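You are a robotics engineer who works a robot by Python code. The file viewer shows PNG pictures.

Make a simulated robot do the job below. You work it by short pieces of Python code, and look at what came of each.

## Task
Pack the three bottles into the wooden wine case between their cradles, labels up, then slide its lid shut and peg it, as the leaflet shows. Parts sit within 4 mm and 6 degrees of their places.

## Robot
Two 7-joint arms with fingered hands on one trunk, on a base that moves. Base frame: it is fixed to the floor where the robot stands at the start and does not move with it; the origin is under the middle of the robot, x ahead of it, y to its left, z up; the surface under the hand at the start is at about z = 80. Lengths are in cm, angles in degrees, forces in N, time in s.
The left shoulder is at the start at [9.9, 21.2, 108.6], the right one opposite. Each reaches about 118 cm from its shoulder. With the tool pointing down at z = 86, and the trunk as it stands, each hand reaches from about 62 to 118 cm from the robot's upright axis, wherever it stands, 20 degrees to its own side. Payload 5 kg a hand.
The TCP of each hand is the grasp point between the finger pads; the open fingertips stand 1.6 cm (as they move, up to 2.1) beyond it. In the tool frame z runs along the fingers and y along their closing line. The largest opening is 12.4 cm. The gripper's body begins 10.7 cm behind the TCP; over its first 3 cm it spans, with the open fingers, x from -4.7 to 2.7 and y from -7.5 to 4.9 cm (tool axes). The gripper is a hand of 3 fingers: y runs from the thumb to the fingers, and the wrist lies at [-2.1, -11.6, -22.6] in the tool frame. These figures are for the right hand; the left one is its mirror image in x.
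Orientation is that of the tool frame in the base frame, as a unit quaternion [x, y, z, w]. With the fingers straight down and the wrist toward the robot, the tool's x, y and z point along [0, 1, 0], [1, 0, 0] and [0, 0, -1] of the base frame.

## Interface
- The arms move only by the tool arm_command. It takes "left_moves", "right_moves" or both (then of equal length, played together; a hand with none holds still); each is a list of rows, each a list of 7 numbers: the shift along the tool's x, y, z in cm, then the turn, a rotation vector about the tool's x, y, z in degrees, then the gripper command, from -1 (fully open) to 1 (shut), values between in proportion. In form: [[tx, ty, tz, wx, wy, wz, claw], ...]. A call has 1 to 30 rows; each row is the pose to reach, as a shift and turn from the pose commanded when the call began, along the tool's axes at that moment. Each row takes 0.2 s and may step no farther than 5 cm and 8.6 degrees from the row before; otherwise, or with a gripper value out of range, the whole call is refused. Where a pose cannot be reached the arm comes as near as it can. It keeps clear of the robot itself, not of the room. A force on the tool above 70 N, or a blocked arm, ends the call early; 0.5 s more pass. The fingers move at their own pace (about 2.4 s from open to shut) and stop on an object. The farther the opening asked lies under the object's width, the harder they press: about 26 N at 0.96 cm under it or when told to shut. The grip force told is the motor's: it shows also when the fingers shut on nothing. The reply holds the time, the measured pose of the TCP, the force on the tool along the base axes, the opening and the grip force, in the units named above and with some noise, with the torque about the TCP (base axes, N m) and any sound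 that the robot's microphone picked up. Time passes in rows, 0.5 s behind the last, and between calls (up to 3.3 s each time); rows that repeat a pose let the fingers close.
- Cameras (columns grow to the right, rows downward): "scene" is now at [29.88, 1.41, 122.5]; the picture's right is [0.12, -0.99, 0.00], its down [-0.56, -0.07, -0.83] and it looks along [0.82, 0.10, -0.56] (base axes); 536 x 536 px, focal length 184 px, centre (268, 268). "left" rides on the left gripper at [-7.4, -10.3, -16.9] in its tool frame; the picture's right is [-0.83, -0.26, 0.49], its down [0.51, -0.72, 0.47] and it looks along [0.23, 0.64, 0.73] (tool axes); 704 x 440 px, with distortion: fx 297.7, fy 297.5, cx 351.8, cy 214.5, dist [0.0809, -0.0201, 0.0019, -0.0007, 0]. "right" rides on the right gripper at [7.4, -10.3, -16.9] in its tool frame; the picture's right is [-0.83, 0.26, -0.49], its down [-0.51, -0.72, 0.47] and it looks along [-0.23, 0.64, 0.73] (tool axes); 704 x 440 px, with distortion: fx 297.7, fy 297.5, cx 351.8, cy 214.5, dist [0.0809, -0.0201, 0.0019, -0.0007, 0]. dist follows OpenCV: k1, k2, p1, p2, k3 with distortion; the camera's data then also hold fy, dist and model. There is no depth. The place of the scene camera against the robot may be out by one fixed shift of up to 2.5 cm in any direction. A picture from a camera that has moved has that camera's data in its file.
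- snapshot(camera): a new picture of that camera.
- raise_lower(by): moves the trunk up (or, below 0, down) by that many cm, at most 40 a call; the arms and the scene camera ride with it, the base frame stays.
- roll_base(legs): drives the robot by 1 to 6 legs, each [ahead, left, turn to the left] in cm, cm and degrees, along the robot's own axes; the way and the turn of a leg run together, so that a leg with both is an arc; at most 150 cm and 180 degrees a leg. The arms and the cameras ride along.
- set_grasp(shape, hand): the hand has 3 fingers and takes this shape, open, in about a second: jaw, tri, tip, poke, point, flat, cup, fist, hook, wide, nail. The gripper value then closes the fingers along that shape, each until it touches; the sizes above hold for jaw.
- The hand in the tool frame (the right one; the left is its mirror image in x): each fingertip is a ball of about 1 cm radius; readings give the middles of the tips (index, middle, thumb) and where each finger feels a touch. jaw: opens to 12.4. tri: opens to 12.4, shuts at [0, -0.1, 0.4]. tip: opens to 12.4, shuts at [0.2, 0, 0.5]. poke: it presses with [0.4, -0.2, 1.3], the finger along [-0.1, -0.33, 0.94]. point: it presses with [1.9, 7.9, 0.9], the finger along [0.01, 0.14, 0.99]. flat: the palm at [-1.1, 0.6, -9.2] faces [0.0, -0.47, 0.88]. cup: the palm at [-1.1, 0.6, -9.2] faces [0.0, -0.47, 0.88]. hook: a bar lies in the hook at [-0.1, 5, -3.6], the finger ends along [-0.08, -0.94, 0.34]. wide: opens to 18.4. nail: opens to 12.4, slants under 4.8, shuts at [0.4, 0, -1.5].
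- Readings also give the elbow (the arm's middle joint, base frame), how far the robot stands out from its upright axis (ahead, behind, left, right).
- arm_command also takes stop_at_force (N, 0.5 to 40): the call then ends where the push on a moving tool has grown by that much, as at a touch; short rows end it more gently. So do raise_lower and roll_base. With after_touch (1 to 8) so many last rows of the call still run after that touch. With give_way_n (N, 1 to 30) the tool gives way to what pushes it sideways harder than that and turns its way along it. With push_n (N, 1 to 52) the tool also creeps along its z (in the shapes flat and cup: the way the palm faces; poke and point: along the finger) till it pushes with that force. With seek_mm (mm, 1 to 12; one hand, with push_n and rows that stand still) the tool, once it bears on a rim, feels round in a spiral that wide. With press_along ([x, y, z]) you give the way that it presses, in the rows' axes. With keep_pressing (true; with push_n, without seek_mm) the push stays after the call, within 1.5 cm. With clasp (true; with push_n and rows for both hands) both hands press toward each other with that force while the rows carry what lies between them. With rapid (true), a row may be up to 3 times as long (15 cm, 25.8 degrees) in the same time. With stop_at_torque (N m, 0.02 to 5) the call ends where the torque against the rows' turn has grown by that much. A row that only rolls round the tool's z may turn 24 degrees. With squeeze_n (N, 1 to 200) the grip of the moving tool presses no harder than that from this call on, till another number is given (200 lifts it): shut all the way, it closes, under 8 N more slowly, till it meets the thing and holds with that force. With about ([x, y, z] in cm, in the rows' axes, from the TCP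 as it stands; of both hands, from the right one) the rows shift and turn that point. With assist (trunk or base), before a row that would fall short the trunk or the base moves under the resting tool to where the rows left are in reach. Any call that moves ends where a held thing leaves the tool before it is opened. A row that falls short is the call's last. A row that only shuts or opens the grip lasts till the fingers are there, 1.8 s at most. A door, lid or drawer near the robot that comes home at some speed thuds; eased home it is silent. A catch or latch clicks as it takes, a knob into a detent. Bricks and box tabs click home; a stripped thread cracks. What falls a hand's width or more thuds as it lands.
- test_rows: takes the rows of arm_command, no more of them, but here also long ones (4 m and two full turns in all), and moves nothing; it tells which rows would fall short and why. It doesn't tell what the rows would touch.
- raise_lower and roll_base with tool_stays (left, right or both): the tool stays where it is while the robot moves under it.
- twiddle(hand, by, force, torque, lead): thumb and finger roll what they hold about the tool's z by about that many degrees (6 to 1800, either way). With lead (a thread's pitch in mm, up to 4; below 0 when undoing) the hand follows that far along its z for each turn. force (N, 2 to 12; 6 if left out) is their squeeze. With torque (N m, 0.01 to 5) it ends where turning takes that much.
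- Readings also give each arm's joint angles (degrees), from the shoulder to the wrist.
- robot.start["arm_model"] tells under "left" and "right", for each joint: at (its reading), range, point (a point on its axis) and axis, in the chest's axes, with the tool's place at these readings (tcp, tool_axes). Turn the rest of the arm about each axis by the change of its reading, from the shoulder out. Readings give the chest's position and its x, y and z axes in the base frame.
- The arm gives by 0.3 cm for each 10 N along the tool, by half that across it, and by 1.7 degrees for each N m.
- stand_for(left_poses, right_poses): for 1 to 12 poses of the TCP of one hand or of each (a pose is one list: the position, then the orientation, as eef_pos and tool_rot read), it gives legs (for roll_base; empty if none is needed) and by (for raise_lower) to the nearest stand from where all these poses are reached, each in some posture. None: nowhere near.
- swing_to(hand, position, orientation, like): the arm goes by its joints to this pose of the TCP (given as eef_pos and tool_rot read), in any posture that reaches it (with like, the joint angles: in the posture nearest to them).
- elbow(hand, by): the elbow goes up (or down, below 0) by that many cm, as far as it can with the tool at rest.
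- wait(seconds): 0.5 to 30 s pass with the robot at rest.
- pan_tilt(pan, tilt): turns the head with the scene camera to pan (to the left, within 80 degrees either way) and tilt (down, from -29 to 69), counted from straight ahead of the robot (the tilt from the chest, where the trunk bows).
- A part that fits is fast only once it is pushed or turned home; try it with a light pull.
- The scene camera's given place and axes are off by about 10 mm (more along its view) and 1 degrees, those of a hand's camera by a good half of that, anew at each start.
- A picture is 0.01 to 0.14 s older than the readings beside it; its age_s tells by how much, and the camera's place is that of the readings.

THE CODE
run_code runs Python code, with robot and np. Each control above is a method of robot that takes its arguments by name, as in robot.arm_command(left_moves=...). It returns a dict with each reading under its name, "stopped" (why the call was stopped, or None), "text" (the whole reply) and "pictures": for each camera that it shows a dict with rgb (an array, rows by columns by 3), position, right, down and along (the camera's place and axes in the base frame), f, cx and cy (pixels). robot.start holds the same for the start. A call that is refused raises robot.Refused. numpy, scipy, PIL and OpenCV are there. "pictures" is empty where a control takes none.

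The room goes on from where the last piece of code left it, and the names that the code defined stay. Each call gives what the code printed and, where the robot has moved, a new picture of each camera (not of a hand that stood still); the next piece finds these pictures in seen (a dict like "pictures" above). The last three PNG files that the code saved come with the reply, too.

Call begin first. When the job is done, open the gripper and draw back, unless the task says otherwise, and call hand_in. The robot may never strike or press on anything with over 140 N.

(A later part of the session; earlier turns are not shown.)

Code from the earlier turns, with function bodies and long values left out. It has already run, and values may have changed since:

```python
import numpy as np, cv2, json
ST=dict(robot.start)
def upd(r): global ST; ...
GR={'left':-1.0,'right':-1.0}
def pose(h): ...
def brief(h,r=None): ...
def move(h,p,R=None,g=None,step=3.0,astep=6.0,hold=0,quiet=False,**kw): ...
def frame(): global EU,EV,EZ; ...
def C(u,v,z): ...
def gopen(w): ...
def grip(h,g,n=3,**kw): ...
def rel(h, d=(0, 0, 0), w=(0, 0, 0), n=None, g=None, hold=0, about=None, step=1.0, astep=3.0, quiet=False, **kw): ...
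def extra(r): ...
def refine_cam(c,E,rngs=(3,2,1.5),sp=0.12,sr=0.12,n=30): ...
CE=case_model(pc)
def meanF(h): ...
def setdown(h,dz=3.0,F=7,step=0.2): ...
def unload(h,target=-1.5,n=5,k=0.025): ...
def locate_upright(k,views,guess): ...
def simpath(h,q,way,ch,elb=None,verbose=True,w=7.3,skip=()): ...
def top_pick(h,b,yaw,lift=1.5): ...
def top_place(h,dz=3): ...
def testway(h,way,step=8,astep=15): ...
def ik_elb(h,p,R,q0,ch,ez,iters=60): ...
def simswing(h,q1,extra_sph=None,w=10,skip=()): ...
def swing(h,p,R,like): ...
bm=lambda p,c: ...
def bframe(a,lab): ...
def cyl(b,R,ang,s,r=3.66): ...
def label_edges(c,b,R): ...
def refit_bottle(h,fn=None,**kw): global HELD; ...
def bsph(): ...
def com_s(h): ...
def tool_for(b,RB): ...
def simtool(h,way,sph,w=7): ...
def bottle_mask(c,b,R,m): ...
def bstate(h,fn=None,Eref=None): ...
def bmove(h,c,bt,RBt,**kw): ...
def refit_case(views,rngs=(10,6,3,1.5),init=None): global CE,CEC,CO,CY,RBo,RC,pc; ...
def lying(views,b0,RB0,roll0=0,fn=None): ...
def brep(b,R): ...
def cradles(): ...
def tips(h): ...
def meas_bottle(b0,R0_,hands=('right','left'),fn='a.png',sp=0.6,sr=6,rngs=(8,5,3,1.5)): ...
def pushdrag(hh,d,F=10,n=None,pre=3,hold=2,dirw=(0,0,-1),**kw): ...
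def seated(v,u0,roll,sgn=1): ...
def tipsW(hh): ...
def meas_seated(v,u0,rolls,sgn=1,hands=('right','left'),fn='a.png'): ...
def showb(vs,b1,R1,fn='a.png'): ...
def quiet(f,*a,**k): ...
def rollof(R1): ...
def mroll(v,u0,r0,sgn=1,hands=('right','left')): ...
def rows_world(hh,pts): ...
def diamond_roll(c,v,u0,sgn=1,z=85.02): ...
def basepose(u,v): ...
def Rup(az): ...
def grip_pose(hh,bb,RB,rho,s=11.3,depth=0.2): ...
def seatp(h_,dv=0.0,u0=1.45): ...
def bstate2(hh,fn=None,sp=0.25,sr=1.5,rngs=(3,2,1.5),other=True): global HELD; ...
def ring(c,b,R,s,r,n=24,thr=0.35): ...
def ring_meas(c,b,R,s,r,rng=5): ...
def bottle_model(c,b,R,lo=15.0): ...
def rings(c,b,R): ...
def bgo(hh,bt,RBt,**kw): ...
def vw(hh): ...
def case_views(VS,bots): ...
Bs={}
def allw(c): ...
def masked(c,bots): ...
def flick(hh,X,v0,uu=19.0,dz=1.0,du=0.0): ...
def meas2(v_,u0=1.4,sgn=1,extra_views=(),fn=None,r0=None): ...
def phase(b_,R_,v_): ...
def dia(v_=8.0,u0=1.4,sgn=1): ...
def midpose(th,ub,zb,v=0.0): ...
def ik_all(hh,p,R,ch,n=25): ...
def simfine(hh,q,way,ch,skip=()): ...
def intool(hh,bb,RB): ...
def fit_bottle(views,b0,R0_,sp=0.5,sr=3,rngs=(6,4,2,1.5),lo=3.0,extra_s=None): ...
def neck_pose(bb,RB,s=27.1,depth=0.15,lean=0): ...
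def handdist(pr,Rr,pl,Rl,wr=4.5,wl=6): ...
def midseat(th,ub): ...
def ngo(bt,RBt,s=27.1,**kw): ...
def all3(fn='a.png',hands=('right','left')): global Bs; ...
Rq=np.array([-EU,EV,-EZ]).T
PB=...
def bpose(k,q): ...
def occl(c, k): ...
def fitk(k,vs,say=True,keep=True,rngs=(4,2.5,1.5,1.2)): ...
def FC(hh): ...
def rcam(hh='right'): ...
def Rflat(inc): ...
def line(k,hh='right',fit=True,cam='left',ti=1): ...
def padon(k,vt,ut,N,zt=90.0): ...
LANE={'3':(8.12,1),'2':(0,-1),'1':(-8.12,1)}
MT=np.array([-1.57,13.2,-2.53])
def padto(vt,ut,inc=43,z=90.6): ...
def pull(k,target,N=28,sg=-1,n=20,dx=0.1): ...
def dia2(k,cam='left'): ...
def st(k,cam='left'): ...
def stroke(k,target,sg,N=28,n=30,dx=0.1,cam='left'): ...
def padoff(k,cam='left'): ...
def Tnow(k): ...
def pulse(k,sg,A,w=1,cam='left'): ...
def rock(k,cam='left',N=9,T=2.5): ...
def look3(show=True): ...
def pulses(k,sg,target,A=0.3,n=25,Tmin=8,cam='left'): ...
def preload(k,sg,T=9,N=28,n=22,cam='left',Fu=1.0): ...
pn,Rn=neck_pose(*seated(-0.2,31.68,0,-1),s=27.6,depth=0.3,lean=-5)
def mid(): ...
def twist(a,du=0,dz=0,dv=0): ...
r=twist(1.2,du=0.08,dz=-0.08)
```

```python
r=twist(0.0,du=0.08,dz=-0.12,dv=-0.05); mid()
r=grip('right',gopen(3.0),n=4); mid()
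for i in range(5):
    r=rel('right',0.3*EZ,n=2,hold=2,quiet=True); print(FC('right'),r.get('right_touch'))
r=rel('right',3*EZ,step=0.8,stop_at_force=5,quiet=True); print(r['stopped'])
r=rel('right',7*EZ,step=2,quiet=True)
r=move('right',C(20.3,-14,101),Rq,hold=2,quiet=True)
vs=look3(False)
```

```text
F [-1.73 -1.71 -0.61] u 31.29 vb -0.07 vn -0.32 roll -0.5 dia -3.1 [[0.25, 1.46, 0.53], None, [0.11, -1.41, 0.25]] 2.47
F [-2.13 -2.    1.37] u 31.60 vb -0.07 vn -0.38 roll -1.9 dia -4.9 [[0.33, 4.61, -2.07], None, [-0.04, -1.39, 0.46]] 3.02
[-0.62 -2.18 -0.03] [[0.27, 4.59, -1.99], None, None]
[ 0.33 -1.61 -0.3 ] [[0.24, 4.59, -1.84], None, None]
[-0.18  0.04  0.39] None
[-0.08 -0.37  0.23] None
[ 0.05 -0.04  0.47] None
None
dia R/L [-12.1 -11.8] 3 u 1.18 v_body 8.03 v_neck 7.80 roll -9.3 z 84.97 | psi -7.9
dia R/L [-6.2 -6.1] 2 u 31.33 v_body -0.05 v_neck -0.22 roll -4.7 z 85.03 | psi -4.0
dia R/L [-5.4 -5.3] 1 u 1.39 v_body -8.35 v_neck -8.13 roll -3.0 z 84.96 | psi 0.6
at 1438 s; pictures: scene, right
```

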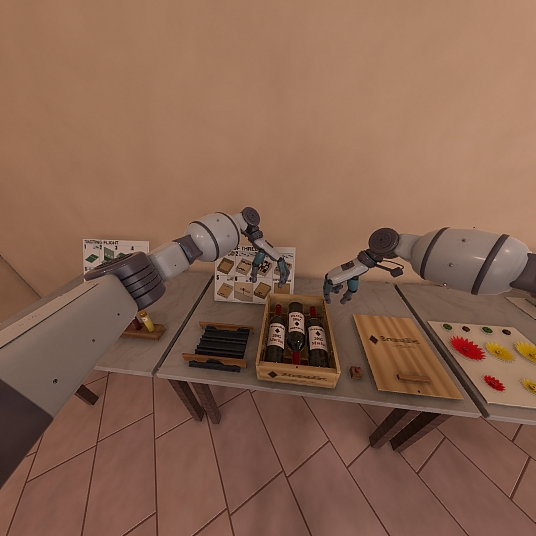

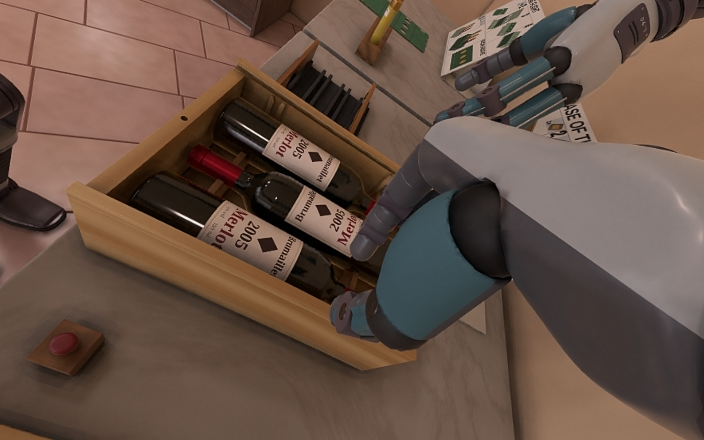

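```python
r=upd(robot.set_grasp(shape='flat',hand='right')); GR['right']=-1.0
move('right',C(20,-16,98),Rflat(46),quiet=True)
padto(7.2,19.7,inc=46); st('3'); d0=preload('3',+1,Fu=-2.5)
d_=pulses('3',+1,1.5,A=0.5,n=10)
for i in range(2): rel('right',0.15*EZ-0.15*EV+0.03*EU,n=2,hold=2,quiet=True)
d_=padoff('3')
r=move('right',C(20.3,-14,101),Rq,hold=2,quiet=True)
vs=look3(False)
```

```text
F [0.07 0.03 2.22] tip [19.79  6.91 89.23] T -0.7 dia -12.3
F [ -1.98 -12.85  27.81] tip [19.75  7.39 88.89] T 8.0 dia -6.3
A 0.50 F [ -2.36 -11.68  26.7 ] tip [19.79  7.44 89.16] T 7.4 dia -6.2
A 0.50 F [ -2.2  -13.01  26.65] tip [19.78  7.47 89.16] T 8.9 dia -5.1
A 0.50 F [ -2.52 -13.93  26.93] tip [19.74  7.55 89.19] T 10.3 dia -4.5
A 0.50 F [ -1.91 -11.55  26.04] tip [19.71  7.7  89.2 ] T 8.9 dia -2.4
A 0.50 F [-1.74 -9.22 25.28] tip [19.74  7.76 89.25] T 7.0 dia 1.1
A 0.42 F [-0.68 -5.82 26.5 ] tip [19.73  8.   89.29] T 5.1 dia 4.1
F [-0.33 -1.17 16.62] tip [19.83  7.68 89.04] T -0.6 dia 3.3
F [ 0.51 -0.01  8.9 ] tip [19.8   7.72 89.22] T -0.8 dia 4.2
F [ 0.04 -0.46  2.37] tip [19.61  7.62 89.24] T 0.2 dia 4.7
F [-0.15 -0.08 -0.07] tip [19.73  7.65 93.11] T 0.1 dia 4.7
dia R/L [5.1 4.9] 3 u 1.24 v_body 8.21 v_neck 7.90 roll 5.1 z 85.02 | psi 3.7
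dia R/L [-9.5 -9.1] 2 u 31.36 v_body 0.08 v_neck -0.18 roll -9.2 z 85.04 | psi -10.3
dia R/L [-8.7 -8.1] 1 u 1.42 v_body -8.20 v_neck -8.09 roll -7.7 z 84.99 | psi -6.5
at 1485 s; pictures: scene, right
```

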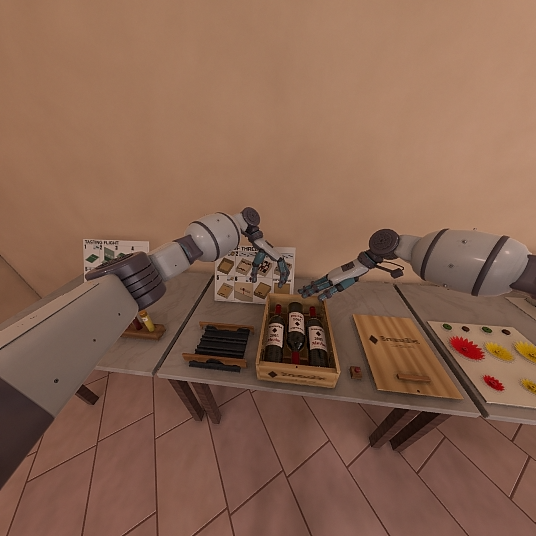

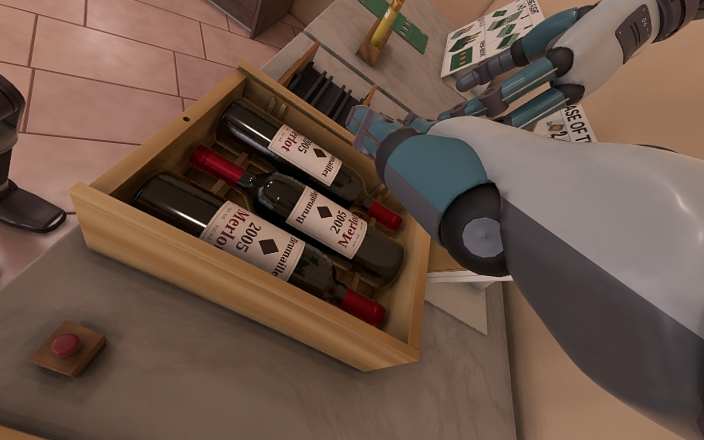

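```python
def st(k,cam='left'):
    c=rcam(cam); D={j:diamond_roll(c,LANE[j][0],PB[j][0],LANE[j][1],z=85.0) for j in '321'}
    t_=tipsW('right')[1]; F=FC('right'); be=(t_[1]-LANE[k][0])/4.2
    print('t %.0f'%ST['time'] if 'time' in ST else '','F',F,'tip',np.round(t_,2),'T %.1f dia L %.1f M %.1f R %.1f'%(-F[1]+be*F[2],D['3'],D['2'],D['1'])); return D[k]
move('right',C(20,-18,98),Rflat(49),quiet=True)
padto(-9.1,20.0,inc=49); st('1')
for N_,T_ in((10,3),(19,6),(28,9)): d0=preload('1',+1,N=N_,T=T_,Fu=-1.0)
d_=pulses('1',+1,0.5,A=0.5,n=4)
```

```text
F [ 0.01 -0.79  0.73] tip [20.13 -9.07 89.2 ] T 0.6 dia L 5.7 M -8.7 R -8.3
 F [-0.   -4.21  9.8 ] tip [20.06 -8.94 89.17] T 2.3 dia L 5.4 M -9.3 R -4.7
 F [-0.98 -7.18 17.38] tip [20.18 -8.83 89.13] T 4.3 dia L 6.2 M -8.5 R -2.8
 F [ -1.67 -13.02  28.9 ] tip [20.21 -8.8  89.11] T 8.3 dia L 5.6 M -9.5 R -2.7
A 0.50  F [ -1.13 -12.36  27.4 ] tip [20.13 -8.72 89.13] T 8.4 dia L 5.7 M -9.4 R -1.5
A 0.50  F [ -1.07 -12.81  27.6 ] tip [20.05 -8.75 89.09] T 8.6 dia L 5.7 M -9.3 R -1.2
A 0.55  F [ -0.86 -11.58  26.31] tip [20.03 -8.7  89.15] T 7.9 dia L 6.2 M -9.2 R -0.2
A 0.55  F [-0.64 -9.8  27.73] tip [20.23 -8.42 88.96] T 7.8 dia L 8.4 M -8.5 R 3.9
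at 1512 s; pictures: scene, right
```

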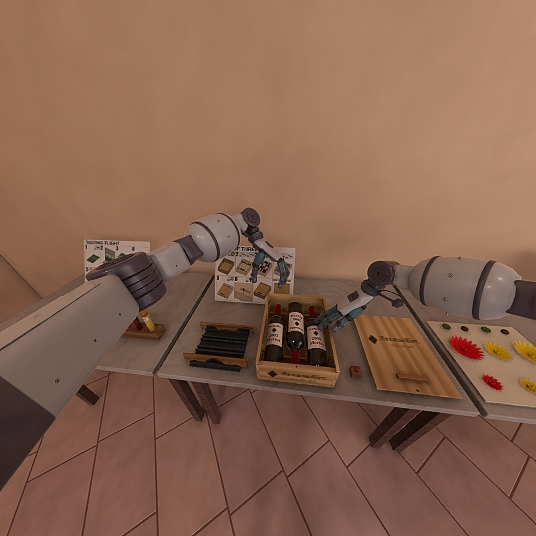

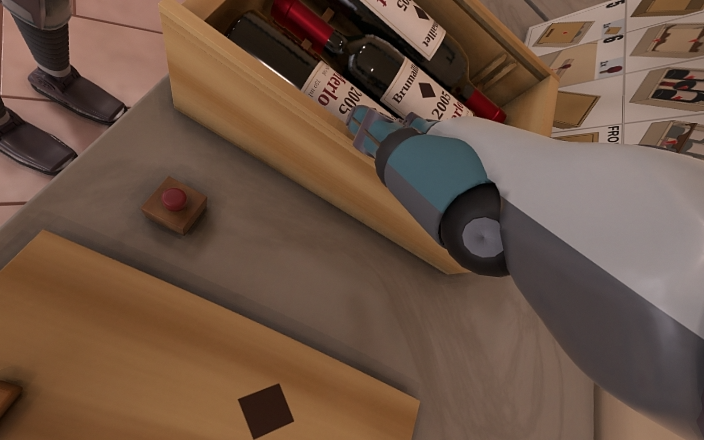

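```python
def padoff(k,cam='left',keep=0.0,log=1):
    for i in range(18):
        F=meanF('right'); fv=F@EV
        if F[2]<2.5: break
        e=keep*F[2]-Tnow(k); eu=-0.02*F[2]-F@EU
        r=rel('right',(0.15 if abs(e)>5 else 0.3)*EZ+float(np.clip(0.03*e,-0.15,0.15)+0.02)*EV-float(np.clip(0.04*eu,-0.1,0.1))*EU,n=3,hold=2,quiet=True)
        if i%log==log-1: st(k,cam)
    r=rel('right',4*EZ,step=1,hold=2,quiet=True); return st(k,cam)
d_=padoff('1',keep=0.1)
r=move('right',C(20.3,-14,101),Rq,hold=2,quiet=True)
vs=look3(False)
```

```text
F [ 0.39 -5.11 24.76] tip [20.03 -8.41 89.14] T 3.4 dia L 9.9 M -8.5 R 5.9
 F [ 0.74 -1.44 22.2 ] tip [20.18 -8.2  89.03] T 1.0 dia L 10.4 M -8.2 R 6.9
 F [ 0.48 -0.02 19.76] tip [20.07 -8.36 89.21] T -1.1 dia L 10.5 M -8.1 R 7.7
 F [-0.04 -1.14 17.65] tip [20.16 -8.21 89.18] T 0.7 dia L 10.6 M -8.2 R 7.9
 F [ 0.25 -1.76 14.58] tip [20.02 -8.18 89.11] T 1.6 dia L 10.4 M -8.4 R 7.9
 F [ 0.61 -0.49 12.  ] tip [20.12 -8.02 89.23] T 0.8 dia L 10.6 M -8.2 R 8.0
 F [ 0.38 -0.21  9.82] tip [20.04 -8.16 89.16] T 0.1 dia L 10.7 M -8.1 R 7.8
 F [ 0.26 -0.03  6.55] tip [20.12 -8.25 89.04] T -0.2 dia L 10.7 M -8.1 R 7.6
 F [-0.29  0.63  4.21] tip [20.06 -8.35 89.16] T -0.9 dia L 10.4 M -8.4 R 7.8
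 F [0.48 0.3  2.66] tip [20.03 -8.42 89.22] T -0.5 dia L 10.5 M -8.2 R 7.8
 F [0.26 0.19 0.38] tip [19.98 -8.36 89.33] T -0.2 dia L 10.5 M -8.3 R 7.9
 F [-0.29  0.14  0.23] tip [19.93 -8.3  93.35] T -0.1 dia L 10.8 M -7.8 R 7.9
dia R/L [ 9.6 10.6] 3 u 1.24 v_body 8.33 v_neck 7.97 roll 8.6 z 85.00 | psi 5.3
dia R/L [-8.5 -7.8] 2 u 31.56 v_body -0.11 v_neck 0.12 roll -9.2 z 85.07 | psi -7.4
dia R/L [9.1 8.1] 1 u 1.54 v_body -7.93 v_neck -8.01 roll 6.1 z 85.01 | psi 3.1
at 1532 s; pictures: scene, right
```

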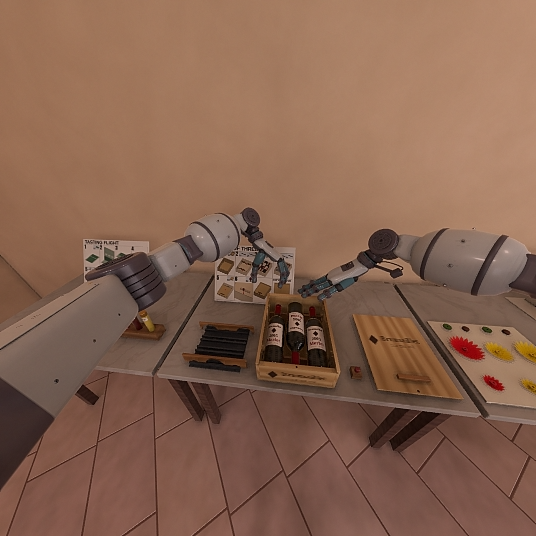

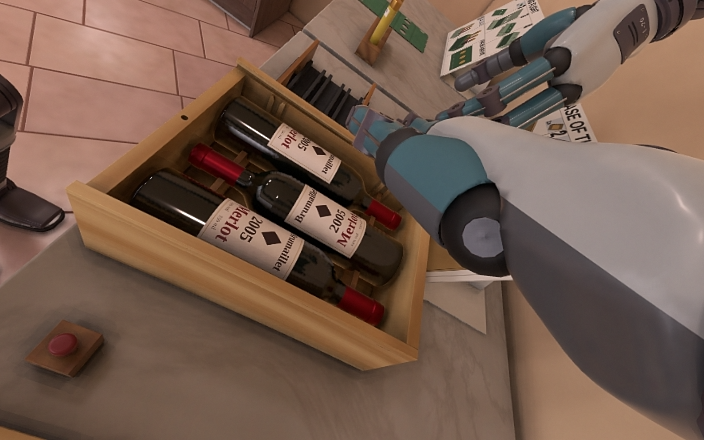

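```python
def nudge(k,sg,N=7,X=0.55):
    ut=12.8 if k=='2' else 19.8
    padto(LANE[k][0]-sg*0.5,ut,inc=47)
    r=rel('right',-0.55*EZ+sg*0.1*EV,n=3,hold=2,quiet=True)
    r=rel('right',sg*X*EV-0.1*EZ,n=6,hold=3,quiet=True); st(k)
    r=rel('right',1.2*EZ+sg*0.25*EV,n=5,quiet=True); r=rel('right',3*EZ,step=1.5,hold=2,quiet=True); return st(k)
move('right',C(20,-16,98),Rflat(46),quiet=True)
nudge('3',-1); nudge('2',+1)
padto(-7.3,20.0,inc=47); st('1')
for N_,T_ in((14,4),(28,8.5)): d0=preload('1',-1,N=N_,T=T_,Fu=0.0)
d_=pulses('1',-1,-1.0,A=0.25,n=8)
```

```text
F [-0.33  1.4   5.11] tip [19.85  8.23 89.36] T -1.3 dia L 9.9 M nan R nan
 F [0.41 0.06 0.65] tip [19.99  7.79 92.94] T -0.1 dia L 10.4 M 10.2 R 6.4
 F [-0.79 -1.85  7.19] tip [12.74  0.3  89.11] T 2.4 dia L 10.7 M -6.9 R 8.0
 F [-0.38 -0.21  0.39] tip [12.72  0.55 92.86] T 0.3 dia L 10.5 M -8.3 R 8.1
 F [0.05 0.26 2.38] tip [19.99 -7.3  89.48] T 0.2 dia L 10.7 M -8.3 R 8.0
 F [ 0.42  4.54 13.48] tip [19.99 -7.52 89.22] T -2.6 dia L 9.9 M -9.2 R 2.1
 F [-0.12  1.83 26.28] tip [19.93 -9.21 89.08] T -8.6 dia L 9.4 M -9.7 R -19.8
A 0.25  F [ 1.14  2.98 27.11] tip [19.92 -9.28 89.07] T -10.5 dia L 9.3 M -9.9 R -25.8
at 1596 s; pictures: scene, right
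```

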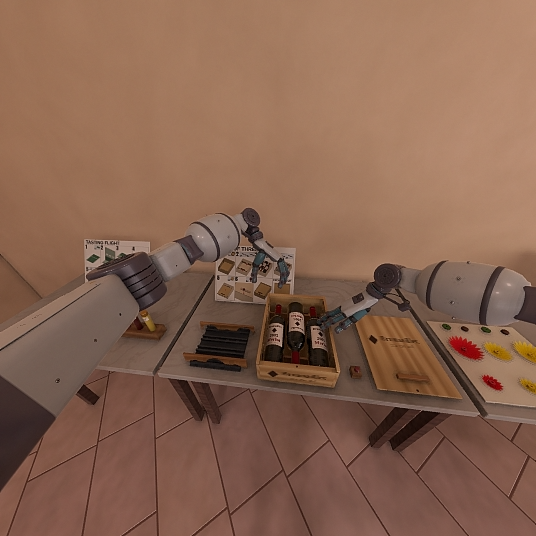

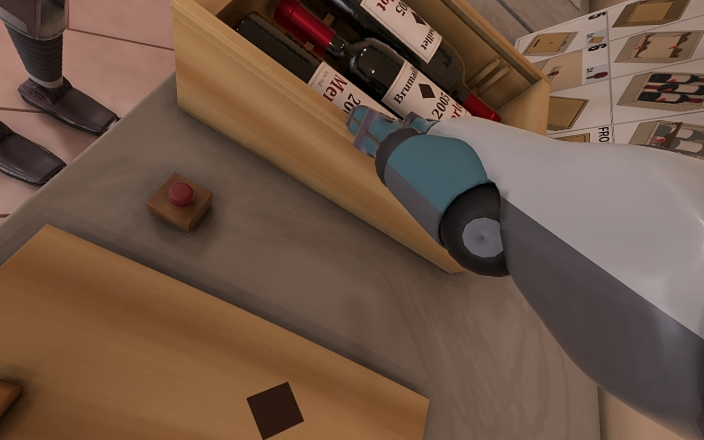

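```python
def steer(k,sg,target,N=28,Tp=8.5,A=0.35,n=40,Fu=-0.5,cam='left'):
    d_=st(k,cam)
    for i in range(n):
        if sg*(d_-target)>0: break
        if sg*(tipsW('right')[1][1]-LANE[k][0])>1.4: print('off top'); break
        F=meanF('right'); T_=sg*Tnow(k); dprev=d_
        dz=float(np.clip((N-F[2])*0.06,-0.1,0.45)) if abs(F[2]-N)>1.5 else 0
        du=-float(np.clip(0.04*(Fu*F[2]/N-F@EU)+0.08*dz,-0.15,0.15))
        Tt=min(Tp,0.3*(F[2]+10*dz)); near=sg*(target-d_)<5
        if T_<Tt-1 or abs(F[2]-N)>3:
            dv=float(np.clip(0.05*(Tt-T_),-0.1,0.1 if near and T_>4 else 0.2))
            rel('right',(sg*dv-0.1*dz)*EV-dz*EZ+du*EU,n=2,hold=2,quiet=True); d_=st(k,cam)
        else:
            if dz or abs(du)>0.05: rel('right',-dz*EZ+du*EU,n=1,hold=1,quiet=True)
            d_=pulse(k,sg,A,cam=cam)
            if sg*(d_-dprev)<0.5: A=min(A+0.06,0.65)
            elif sg*(d_-dprev)>2.5: A=max(A-0.1,0.2)
    return d_
d_=steer('1',+1,0.0)
```

```text
F [ 1.14  2.98 27.11] tip [19.92 -9.28 89.07] T -10.5 dia L 9.3 M -9.8 R -25.8
 F [ 0.44  0.76 29.27] tip [19.88 -9.37 89.09] T -9.5 dia L 9.3 M -9.7 R -25.5
 F [-0.13 -1.23 30.05] tip [19.9  -9.36 89.03] T -7.6 dia L 9.2 M -9.6 R -22.1
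 F [-1.05 -5.67 30.3 ] tip [19.89 -9.33 88.95] T -3.1 dia L 9.1 M -9.7 R -22.2
 F [-0.96 -6.84 29.58] tip [19.89 -9.12 89.1 ] T -0.2 dia L 9.1 M -9.9 R -22.0
 F [ -1.45 -10.87  29.47] tip [19.97 -9.02 89.02] T 4.5 dia L 9.2 M -9.9 R -21.0
 F [ -1.64 -13.47  30.09] tip [19.81 -8.8  89.1 ] T 8.6 dia L 9.6 M -9.4 R -16.2
A 0.35  F [ -0.72 -13.54  28.92] tip [19.93 -8.65 89.14] T 9.9 dia L 9.5 M -9.6 R -15.8
A 0.41  F [ -0.61 -13.    29.33] tip [20.   -8.58 89.16] T 9.8 dia L 9.5 M -9.6 R -16.0
A 0.47  F [ -1.19 -13.42  28.7 ] tip [19.99 -8.56 89.22] T 10.4 dia L 9.4 M -9.5 R -15.2
A 0.47  F [ -0.84 -12.13  28.28] tip [20.02 -8.58 89.22] T 9.0 dia L 9.5 M -9.6 R -14.8
A 0.53  F [ -0.73 -12.29  28.5 ] tip [19.94 -8.52 89.17] T 9.6 dia L 9.7 M -9.3 R -13.5
A 0.53  F [ -0.29 -10.92  29.16] tip [19.93 -8.72 89.16] T 6.7 dia L 9.7 M -9.3 R -14.0
 F [ -0.46 -11.61  29.  ] tip [19.94 -8.68 89.28] T 7.8 dia L 9.7 M -9.2 R -13.9
A 0.59  F [ -0.27 -10.02  28.28] tip [19.84 -8.51 89.1 ] T 7.4 dia L 10.2 M -8.6 R -13.7
 F [ -0.13 -10.23  28.03] tip [19.85 -8.53 89.08] T 7.5 dia L 10.3 M -8.6 R -13.9
A 0.65  F [ -1.08 -10.56  28.29] tip [19.95 -8.47 89.2 ] T 8.2 dia L 10.8 M -7.8 R -13.1
A 0.65  F [ -0.64 -10.19  27.37] tip [19.92 -8.18 89.2 ] T 9.8 dia L 11.1 M -7.4 R -12.8
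A 0.65  F [-0.49 -9.93 28.26] tip [19.92 -8.13 89.22] T 9.9 dia L 11.1 M -7.3 R -12.8
A 0.65  F [-0.12 -8.63 27.99] tip [20.01 -8.32 89.15] T 7.3 dia L 11.1 M -7.2 R -12.6
 F [ 0.29 -8.53 27.9 ] tip [20.01 -8.31 89.16] T 7.3 dia L 11.1 M -7.3 R -12.7
 F [-0.68 -9.7  29.23] tip [20.02 -8.26 89.14] T 8.7 dia L 11.3 M -7.2 R -12.4
A 0.65  F [-0.59 -8.06 27.91] tip [19.87 -8.22 89.13] T 7.4 dia L 11.0 M -7.4 R -12.5
A 0.65  F [-0.79 -9.2  28.42] tip [19.91 -8.21 89.14] T 8.6 dia L 11.2 M -7.3 R -12.0
A 0.65  F [-0.75 -8.93 28.46] tip [19.9 -8.3 89.1] T 7.7 dia L 11.2 M -7.2 R -11.8
A 0.65  F [-0.55 -7.47 27.63] tip [19.83 -8.2  89.04] T 7.0 dia L 11.1 M -7.3 R -11.8
 F [-0.63 -8.64 28.69] tip [20.02 -8.2  89.14] T 8.1 dia L 11.2 M -7.3 R -11.6
A 0.65  F [-0.68 -8.08 28.62] tip [20.04 -8.19 89.09] T 7.6 dia L 11.2 M -7.3 R -11.6
A 0.65  F [-0.45 -7.78 27.96] tip [19.98 -8.09 89.14] T 8.0 dia L 11.1 M -7.2 R -11.5
A 0.65  F [-0.41 -8.7  28.71] tip [19.94 -8.22 89.14] T 8.0 dia L 11.3 M -7.1 R -11.0
A 0.65  F [-0.4  -6.67 27.81] tip [20.04 -7.98 89.13] T 7.6 dia L 11.2 M -7.2 R -11.2
A 0.65  F [-0.76 -8.01 29.19] tip [19.9  -8.23 89.05] T 7.3 dia L 11.2 M -7.3 R -10.9
 F [-0.54 -6.35 27.86] tip [20.03 -8.25 89.09] T 5.5 dia L 11.0 M -7.4 R -11.1
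 F [-0.5  -8.16 29.74] tip [19.9  -7.94 88.97] T 9.5 dia L 11.3 M -7.2 R -10.5
A 0.65  F [ 0.01 -8.53 28.79] tip [19.93 -7.85 89.1 ] T 10.4 dia L 11.2 M -7.3 R -10.3
A 0.65  F [ 0.26 -7.67 27.15] tip [19.95 -7.81 89.07] T 9.7 dia L 11.3 M -7.1 R -10.2
A 0.65  F [ 0.42 -7.03 27.18] tip [20.01 -7.85 89.16] T 8.8 dia L 11.3 M -7.0 R -9.9
A 0.65  F [ 0.25 -6.15 27.34] tip [19.82 -7.96 89.06] T 7.2 dia L 11.2 M -7.1 R -10.2
 F [-0.68 -7.5  28.35] tip [19.97 -7.81 89.16] T 9.6 dia L 10.8 M -7.6 R -9.9
A 0.65  F [-0.45 -5.96 27.91] tip [19.87 -7.82 89.15] T 8.0 dia L 10.8 M -7.5 R -8.4
A 0.65  F [-0.47 -5.81 27.27] tip [19.97 -7.77 89.2 ] T 8.1 dia L 10.8 M -7.5 R -7.2
at 1644 s; pictures: scene, right
```

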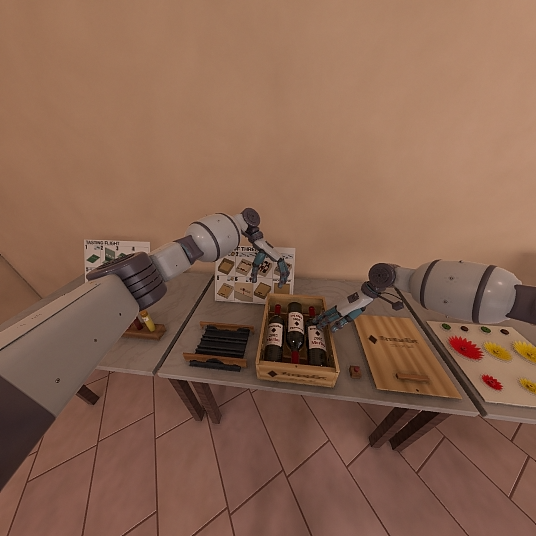

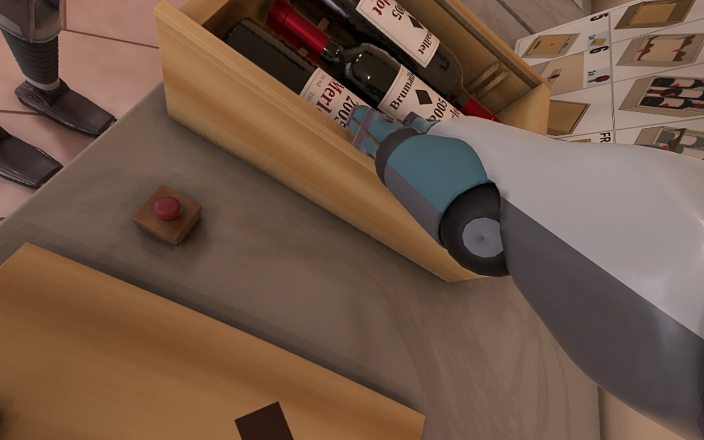

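```python
d_=steer('1',+1,1.0,Tp=9.3,A=0.6,n=25)
```

```text
F [-0.47 -5.81 27.27] tip [19.97 -7.77 89.2 ] T 8.1 dia L 10.8 M -7.6 R -7.2
A 0.60  F [-0.36 -4.77 27.06] tip [19.96 -7.82 89.1 ] T 6.7 dia L 10.7 M -7.5 R -7.6
 F [ 0.04 -4.29 27.53] tip [20.04 -7.72 89.27] T 6.9 dia L 10.8 M -7.4 R -7.8
 F [-0.24 -4.94 28.03] tip [20.03 -7.77 89.17] T 7.3 dia L 10.7 M -7.6 R -7.9
 F [-0.33 -5.42 28.05] tip [19.94 -7.66 89.23] T 8.5 dia L 10.8 M -7.4 R -7.5
A 0.65  F [-0.67 -5.21 27.53] tip [19.88 -7.55 89.16] T 8.9 dia L 10.9 M -7.3 R -4.8
A 0.55  F [-0.54 -2.08 26.31] tip [20.   -7.35 89.11] T 6.9 dia L 10.9 M -7.4 R -2.9
 F [-0.11 -2.01 28.17] tip [19.91 -7.2  89.12] T 8.2 dia L 10.8 M -7.4 R -3.2
A 0.55  F [-0.4  -0.93 27.56] tip [19.94 -7.39 89.22] T 5.7 dia L 10.8 M -7.5 R -2.9
 F [-0.28 -1.53 28.38] tip [20.09 -7.23 89.23] T 7.5 dia L 10.8 M -7.5 R -2.6
A 0.61  F [ 0.22 -2.29 29.11] tip [20.02 -7.32 89.18] T 7.8 dia L 10.8 M -7.6 R -2.5
A 0.65  F [-0.23 -2.62 28.55] tip [20.04 -7.38 89.12] T 7.7 dia L 10.8 M -7.5 R -2.2
A 0.65  F [ 0.19 -1.8  27.33] tip [19.93 -7.25 89.15] T 7.4 dia L 10.8 M -7.4 R -2.2
A 0.65  F [-0.32 -0.96 27.86] tip [19.92 -7.18 89.17] T 7.2 dia L 10.7 M -7.6 R -2.9
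 F [ 0.45 -2.9  27.86] tip [20.03 -7.17 89.17] T 9.2 dia L 10.8 M -7.4 R -2.2
A 0.65  F [-0.09 -1.86 28.98] tip [19.98 -7.16 89.16] T 8.5 dia L 10.7 M -7.6 R -2.6
A 0.65  F [-0.14 -3.8  28.15] tip [19.99 -7.19 89.13] T 10.0 dia L 10.8 M -7.5 R -2.0
A 0.65  F [ 0.12 -1.2  26.66] tip [19.95 -7.1  89.21] T 7.7 dia L 10.5 M -7.9 R -1.1
A 0.65  F [ 0.18 -0.35 27.47] tip [19.93 -7.15 89.26] T 6.7 dia L 10.5 M -7.8 R -1.6
 F [ 0.41 -1.98 27.75] tip [19.99 -7.18 89.12] T 8.2 dia L 10.5 M -7.7 R -1.1
A 0.65  F [ 0.08 -0.28 27.  ] tip [20.12 -6.94 89.12] T 7.9 dia L 10.6 M -7.9 R 0.1
A 0.65  F [ 0.29  2.08 27.41] tip [19.91 -7.01 88.98] T 5.1 dia L 10.3 M -8.2 R 1.8
at 1670 s; pictures: scene, right
```

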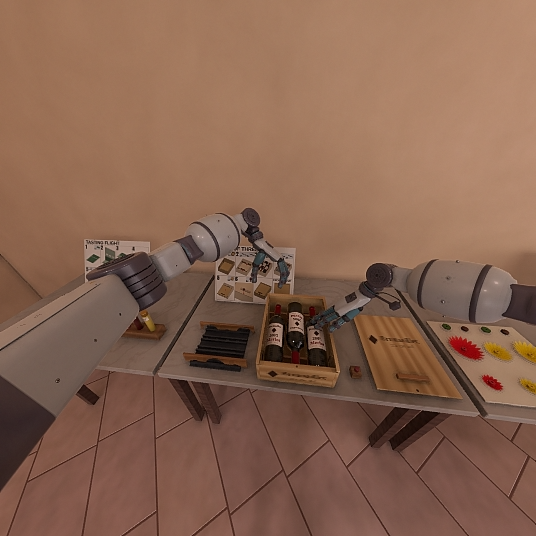

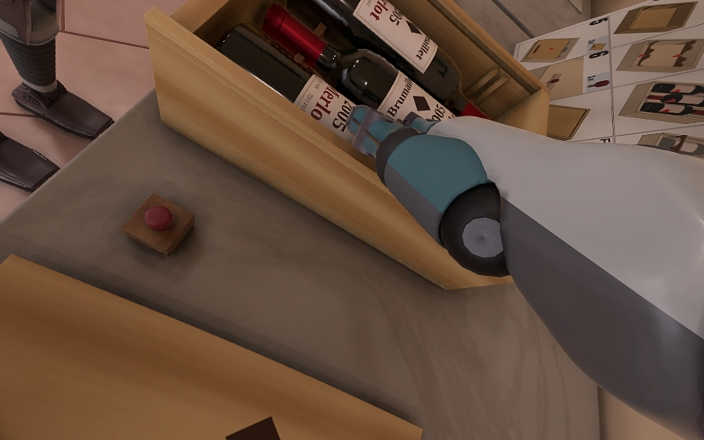

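```python
d_=padoff('1',keep=0.13,log=2)
r=move('right',C(20.3,-14,101),Rq,hold=2,quiet=True)
vs=look3(False)
```

```text
F [-0.2   5.37 22.28] tip [19.91 -6.79 89.21] T 1.7 dia L 8.6 M -10.4 R 0.2
 F [ 0.29  3.7  17.04] tip [19.98 -6.78 88.95] T 1.8 dia L 7.8 M -11.2 R 2.8
 F [ 0.11  4.2  12.39] tip [19.94 -6.9  89.06] T -0.6 dia L 7.7 M -11.3 R 2.4
 F [0.29 3.26 7.38] tip [20.06 -6.92 88.97] T -1.2 dia L 9.0 M -10.2 R 2.8
 F [-0.31  2.33  2.72] tip [19.81 -6.85 89.23] T -1.5 dia L 8.2 M -11.1 R 1.0
 F [-0.13 -0.2   0.03] tip [19.85 -7.52 92.89] T 0.2 dia L 7.6 M -11.3 R 5.8
dia R/L [6.1 7.7] 3 u 1.18 v_body 8.05 v_neck 7.90 roll 8.9 z 84.95 | psi 9.9
dia R/L [-11.2 -11.1] 2 u 31.38 v_body -0.00 v_neck -0.23 roll -9.7 z 85.02 | psi -9.7
dia R/L [6.4 5.9] 1 u 1.30 v_body -8.16 v_neck -8.03 roll 6.0 z 85.01 | psi 6.6
at 1698 s; pictures: scene, right
```

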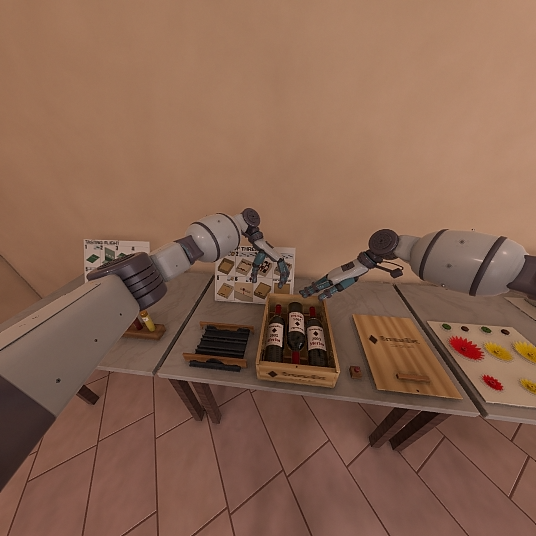

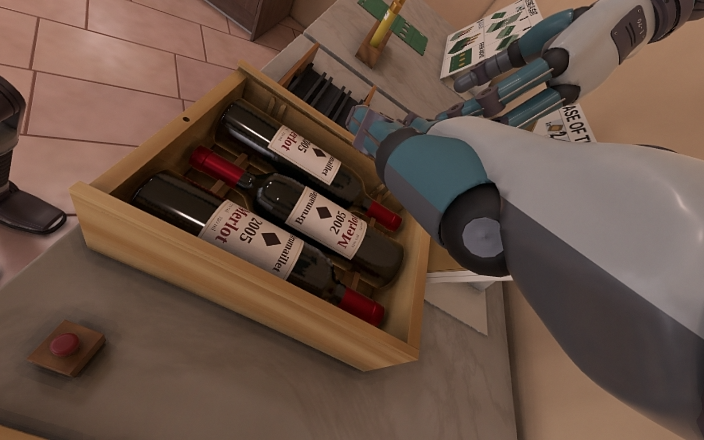

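```python
def setT(k,Tt,N=28,Fu=-0.5,n=14,mx=0.15,watch=None,cam='left'):
    for i in range(n):
        F=meanF('right'); T_=Tnow(k)
        dz=float(np.clip((N-F[2])*0.06,-0.25,0.45)) if abs(F[2]-N)>1.5 else 0
        Tc=np.sign(Tt)*min(abs(Tt),0.3*(F[2]+10*dz)); e=Tc-T_
        if abs(F[2]-N)<2.5 and abs(e)<1.0: break
        du=-float(np.clip(0.04*(Fu*F[2]/N-F@EU)+0.08*dz,-0.15,0.15))
        rel('right',(float(np.clip(0.04*e,-mx,mx))-0.1*dz)*EV-dz*EZ+du*EU,n=2,hold=2,quiet=True)
        if abs(tipsW('right')[1][1]-LANE[k][0])>1.6: print('off top'); break
        if watch is not None and abs(Tnow(k))>3.5:
            d_=dia2(k,cam)
            if np.sign(Tt)*(d_-watch)>0: print('watch'); break
    return st(k,cam)
def cycles(k,sg,target,Fu=-0.5,n=6,A=0.25,Tp=7.0):
    d_=setT(k,sg*2.5,Fu=Fu)
    for i in range(n):
        if sg*(d_-target)>-1.2: break
        need=sg*(target-d_); d0=d_
        dl=setT(k,sg*Tp,Fu=Fu,watch=d0+sg*max(need-2,1.5),mx=0.12)
        for j in range(3):
            if sg*(dl-d0)>=max(need-3,1.0): break
            dl=pulse(k,sg,A)
        print('   relax:',end=''); d_=setT(k,sg*2.5,Fu=Fu)
        if sg*(d_-d0)<0.8: A=min(A+0.08,0.65); Tp=min(Tp+0.7,9.5)
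    return d_
move('right',C(20,-18,98),Rflat(47),quiet=True)
padto(-7.4,20.0,inc=47); st('1')
d_=cycles('1',-1,-3.7,Fu=-1.0)
```

```text
F [-0.15  0.15  0.54] tip [19.94 -6.66 89.26] T 0.0 dia L 7.5 M -11.7 R 5.2
off top
 F [-0.12  3.54 14.16] tip [19.98 -6.49 89.  ] T 2.0 dia L 7.4 M -11.4 R 2.2
 F [-0.95 12.71 25.9 ] tip [19.92 -7.05 89.05] T -6.1 dia L 7.3 M -11.8 R -0.2
A 0.25  F [-0.16 12.93 26.08] tip [19.96 -7.08 89.05] T -6.4 dia L 7.4 M -11.7 R -0.7
A 0.25  F [-0.65 12.31 26.56] tip [19.87 -7.14 89.17] T -6.1 dia L 7.4 M -11.9 R -1.1
   relax: F [-0.25  9.61 26.57] tip [19.96 -7.03 89.09] T -2.7 dia L 7.4 M -11.6 R -1.0
 F [-0.83 11.79 26.53] tip [19.92 -7.29 89.04] T -6.6 dia L 7.5 M -11.5 R -1.7
A 0.25  F [-0.82 11.02 27.69] tip [20.02 -7.25 88.86] T -5.3 dia L 7.5 M -11.5 R -1.9
A 0.25  F [-1.12 11.38 26.51] tip [19.99 -7.29 88.87] T -6.2 dia L 7.5 M -11.5 R -2.8
   relax: F [-1.22  8.37 27.86] tip [20.03 -7.15 89.07] T -1.9 dia L 7.3 M -11.7 R -2.4
watch
 F [-0.7  12.48 27.33] tip [20.07 -7.34 89.14] T -7.4 dia L 7.4 M -11.6 R -3.9
   relax: F [-1.17  6.53 27.42] tip [19.92 -7.41 89.03] T -1.9 dia L 7.4 M -11.8 R -5.7
at 1736 s; pictures: scene, right
```

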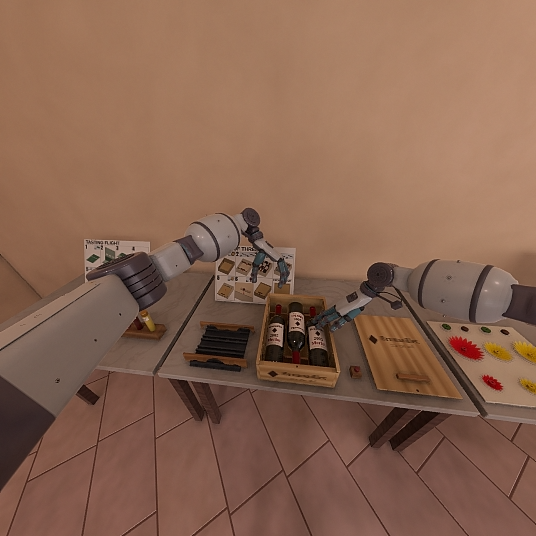

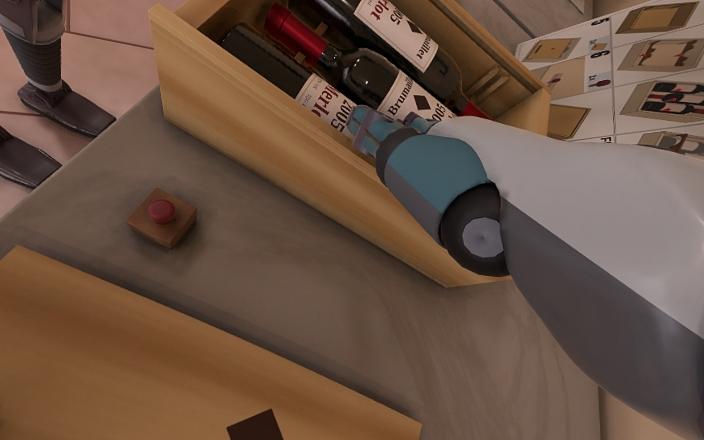

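```python
d_=padoff('1',keep=0.0,log=3)
r=move('right',C(20.3,-14,101),Rq,hold=2,quiet=True)
vs=look3(False)
```

```text
F [-0.    5.17 21.77] tip [19.98 -7.45 88.98] T -1.7 dia L 8.1 M -10.9 R -5.5
 F [ 0.15  3.94 14.6 ] tip [20.04 -7.18 89.34] T -0.7 dia L 8.4 M -10.5 R -5.7
 F [0.37 3.24 7.2 ] tip [19.97 -7.45 89.15] T -2.1 dia L 7.6 M -11.7 R -7.6
 F [0.42 0.86 1.63] tip [20.04 -7.6  89.22] T -0.7 dia L 7.4 M -11.5 R -7.3
 F [-0.12 -0.05 -0.04] tip [19.92 -7.7  92.89] T 0.0 dia L 7.5 M -11.2 R -5.7
dia R/L [5.5 7.4] 3 u 1.15 v_body 8.08 v_neck 7.96 roll 8.1 z 84.97 | psi 8.6
dia R/L [-11.5 -11.2] 2 u 31.37 v_body 0.01 v_neck -0.22 roll -10.2 z 85.01 | psi -10.3
dia R/L [-5.8 -5.9] 1 u 1.34 v_body -8.37 v_neck -8.13 roll -3.1 z 84.96 | psi 0.8
at 1755 s; pictures: scene, right
```

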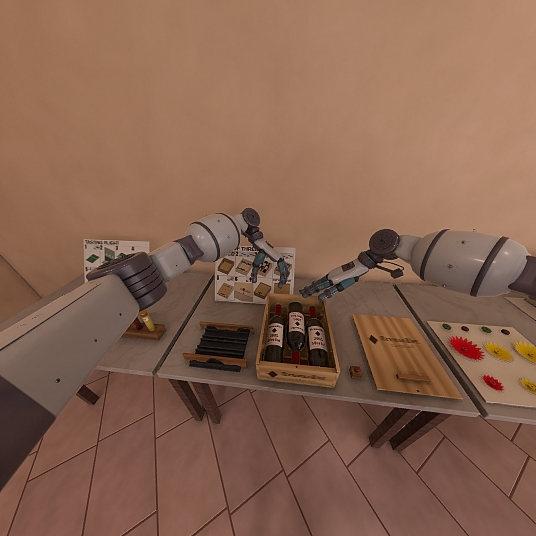

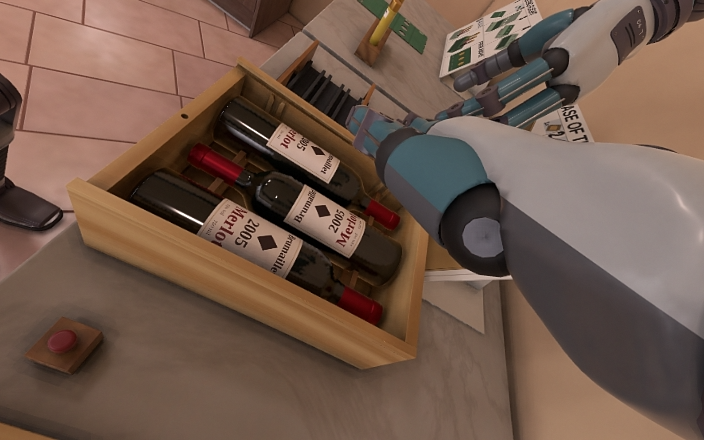

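```python
def st(k,cam='left'):
    c=rcam(cam); c2=rcam('right') if k=='3' else c
    D={j:diamond_roll(c if j==k else c2,LANE[j][0],PB[j][0],LANE[j][1],z=85.0) for j in '321'}
    t_=tipsW('right')[1]; F=FC('right'); be=(t_[1]-LANE[k][0])/4.2
    print('F',F,'tip',np.round(t_,2),'T %.1f dia L %.1f M %.1f R %.1f'%(-F[1]+be*F[2],D['3'],D['2'],D['1'])); return D[k]
def padto(vt,ut,inc=43,z=90.4):
    Rf=Rflat(inc); pt=C(ut,vt,z)-Rf@MT
    r=move('right',pt+3.5*EZ,Rf,quiet=True,step=2,stop_at_force=6); assert not r['stopped'],r['stopped']
    r=move('right',pt,Rf,step=1.0,stop_at_force=5,hold=2,quiet=True); assert not r['stopped'],r['stopped']
    for i in range(2):
        t_=tipsW('right')[1]; r=rel('right',(vt-t_[1])*EV+(ut-t_[0])*EU+(89.9-t_[2])*EZ*i,hold=2,quiet=True)
    for i in range(8):
        r=rel('right',-0.2*EZ,n=1,hold=3,quiet=True)
        if meanF('right')[2]>1.5: break
move('right',C(20,-16,98),Rflat(46),quiet=True)
padto(8.8,19.6,inc=46); st('3')
d_=cycles('3',-1,-3.5,Fu=-2.5,n=8)
```

```text
F [ 0.01 -0.15  1.95] tip [19.52  9.58 89.1 ] T 0.8 dia L 6.6 M -10.3 R -5.6
F [-1.49 10.58 26.7 ] tip [19.52  9.4  88.83] T -2.5 dia L 6.5 M -10.8 R -5.8
F [-2.82 13.48 25.98] tip [19.6   9.25 89.09] T -6.5 dia L 2.3 M -10.8 R -5.7
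A 0.25 F [-2.76 13.45 26.23] tip [19.62  9.29 88.98] T -6.1 dia L 2.0 M -10.7 R -5.7
A 0.25 F [-2.29 14.13 27.12] tip [19.64  9.26 88.98] T -6.8 dia L 2.0 M -10.7 R -5.8
A 0.25 F [-2.85 14.63 26.92] tip [19.62  9.22 89.03] T -7.6 dia L 1.8 M -10.7 R -5.8
   relax:F [-2.61 10.15 28.15] tip [19.61  9.26 88.98] T -2.5 dia L 2.4 M -10.9 R -5.8
F [-3.35 12.76 26.39] tip [19.61  9.17 89.04] T -6.2 dia L 1.9 M -10.9 R -5.9
A 0.25 F [-2.   12.24 26.22] tip [19.63  9.25 89.09] T -5.2 dia L 1.9 M -10.5 R -5.7
A 0.25 F [-1.97 12.15 26.15] tip [19.63  9.3  89.11] T -4.8 dia L 2.0 M -10.5 R -5.6
A 0.25 F [-1.97 13.11 26.67] tip [19.63  9.28 89.11] T -5.8 dia L 1.7 M -10.4 R -5.6
   relax:F [-2.4   9.66 27.84] tip [19.61  9.3  88.98] T -1.8 dia L 2.3 M -10.4 R -5.6
F [-1.81 14.36 27.82] tip [19.69  9.08 88.99] T -8.0 dia L 1.6 M -13.1 R -9.3
A 0.33 F [-2.25 14.45 27.36] tip [19.72  9.05 88.98] T -8.4 dia L 1.4 M -13.3 R -9.1
A 0.33 F [-1.46 13.89 27.07] tip [19.66  9.05 88.98] T -7.9 dia L 1.3 M -13.1 R -9.3
A 0.33 F [-2.15 13.39 27.34] tip [19.71  9.04 88.98] T -7.4 dia L 1.2 M -13.1 R -9.1
   relax:F [-2.13  9.95 28.74] tip [19.64  9.3  88.98] T -1.9 dia L 1.3 M -10.7 R -5.8
F [-2.65 13.37 27.53] tip [19.63  9.08 88.85] T -7.1 dia L 1.0 M -10.6 R -5.8
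A 0.33 F [-2.22 14.54 27.12] tip [19.51  9.07 88.87] T -8.4 dia L 0.9 M -10.6 R -5.9
A 0.33 F [-2.22 13.47 27.54] tip [19.64  9.03 88.99] T -7.5 dia L 0.8 M -10.8 R -5.9
A 0.33 F [-1.92 13.19 27.82] tip [19.69  9.17 89.03] T -6.2 dia L 0.7 M -10.8 R -5.9
   relax:F [-2.88 10.57 28.29] tip [19.57  9.18 89.12] T -3.4 dia L 1.0 M -10.8 R -5.9
F [-1.62 13.88 27.6 ] tip [19.57  9.08 88.93] T -7.6 dia L 1.0 M -10.9 R -5.9
A 0.41 F [-1.77 13.44 27.33] tip [19.67  9.15 89.05] T -6.7 dia L 0.7 M -10.7 R -5.9
A 0.41 F [-2.47 13.42 27.64] tip [19.66  9.21 88.98] T -6.3 dia L 0.4 M -10.7 R -5.9
A 0.41 F [-2.18 12.95 27.87] tip [19.67  9.18 88.98] T -5.9 dia L 0.5 M -10.8 R -5.9
   relax:F [-3.41 10.6  28.77] tip [19.6   9.21 89.  ] T -3.2 dia L 0.9 M -10.7 R -6.0
F [-2.52 13.87 27.87] tip [19.68  8.99 88.89] T -8.1 dia L 0.3 M -11.0 R -5.9
A 0.49 F [-1.35 13.89 27.43] tip [19.62  9.01 89.08] T -8.1 dia L -0.3 M -10.7 R -5.9
A 0.49 F [-1.83 13.   27.3 ] tip [19.65  8.96 89.15] T -7.5 dia L -0.4 M -10.5 R -5.9
A 0.49 F [-1.99 13.06 27.43] tip [19.64  8.95 89.15] T -7.6 dia L -0.6 M -10.6 R -5.8
   relax:F [-2.01  9.45 28.93] tip [19.8   9.12 89.04] T -2.6 dia L -0.2 M -10.8 R -7.0
F [-2.89 13.67 27.36] tip [19.66  8.86 89.09] T -8.9 dia L -1.5 M -12.5 R -11.1
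   relax:F [-2.    8.23 29.57] tip [19.69  8.94 89.08] T -2.4 dia L -2.4 M -12.9 R -12.3
at 1848 s; pictures: scene, right, left
```

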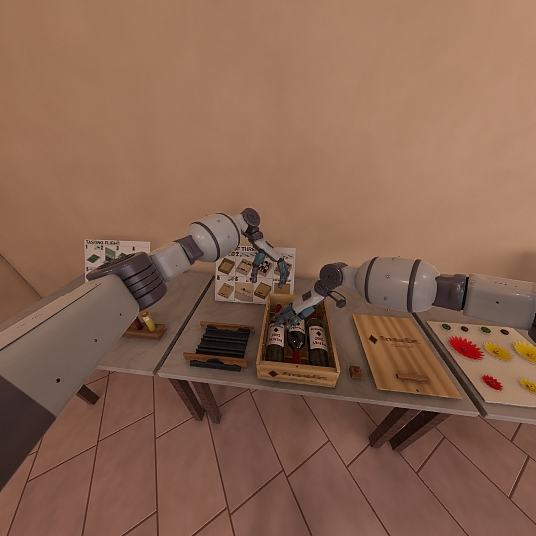

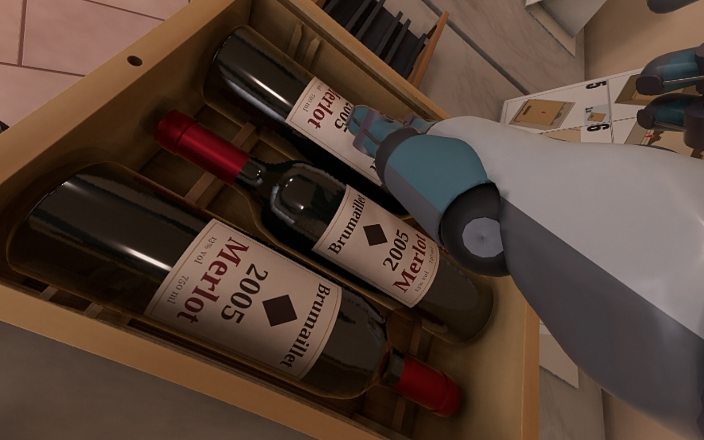

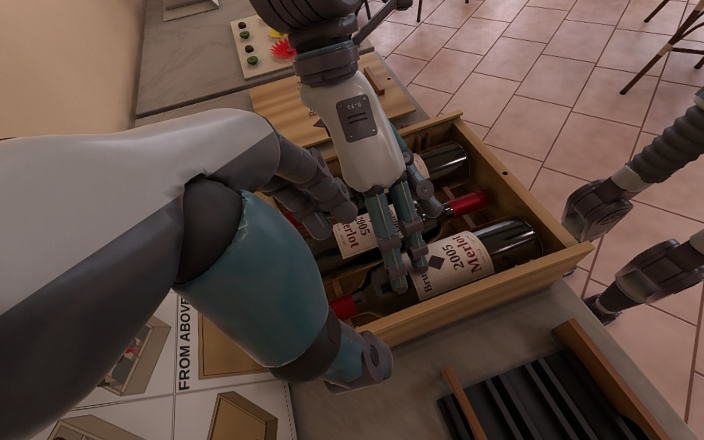

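```python
d_=padoff('3',keep=-0.05,log=3)
r=move('right',C(20.3,-14,101),Rq,hold=2,quiet=True)
for c in [masked(vw(hh),Bs.values()) for hh in('right','left')]: refine_cam(c,CE,rngs=(4,2.5,1.5),sp=0.3,sr=0.02)
vs=look3(False)
```

```text
F [-0.21  6.39 24.07] tip [19.8   8.83 89.01] T -2.3 dia L -5.0 M -11.9 R -11.0
F [-0.3   3.33 17.74] tip [19.87  8.89 89.08] T -0.1 dia L -5.0 M -10.8 R -9.5
F [0.36 3.43 9.96] tip [19.78  8.89 89.09] T -1.6 dia L -6.4 M -10.5 R -9.4
F [-0.78  1.39  2.93] tip [19.85  8.67 89.17] T -1.0 dia L -8.5 M -11.2 R -10.3
F [0.29 0.01 0.12] tip [19.65  8.7  93.38] T 0.0 dia L -7.2 M -10.7 R -9.3
cam refine [-0.18 -0.04  0.07 -0.    0.   -0.  ] 94 med 0.16
cam refine [-0.2  -0.09  0.02 -0.    0.   -0.  ] 105 med 0.12
dia R/L [-6.5 -7.2] 3 u 1.36 v_body 8.02 v_neck 7.81 roll -4.5 z 85.01 | psi -2.9
dia R/L [-11.2 -11.9] 2 u 31.41 v_body 0.01 v_neck -0.27 roll -9.9 z 85.02 | psi -10.1
dia R/L [ -9.8 -10. ] 1 u 1.36 v_body -8.31 v_neck -8.08 roll -8.2 z 84.97 | psi -5.2
at 1877 s; pictures: scene, right
```

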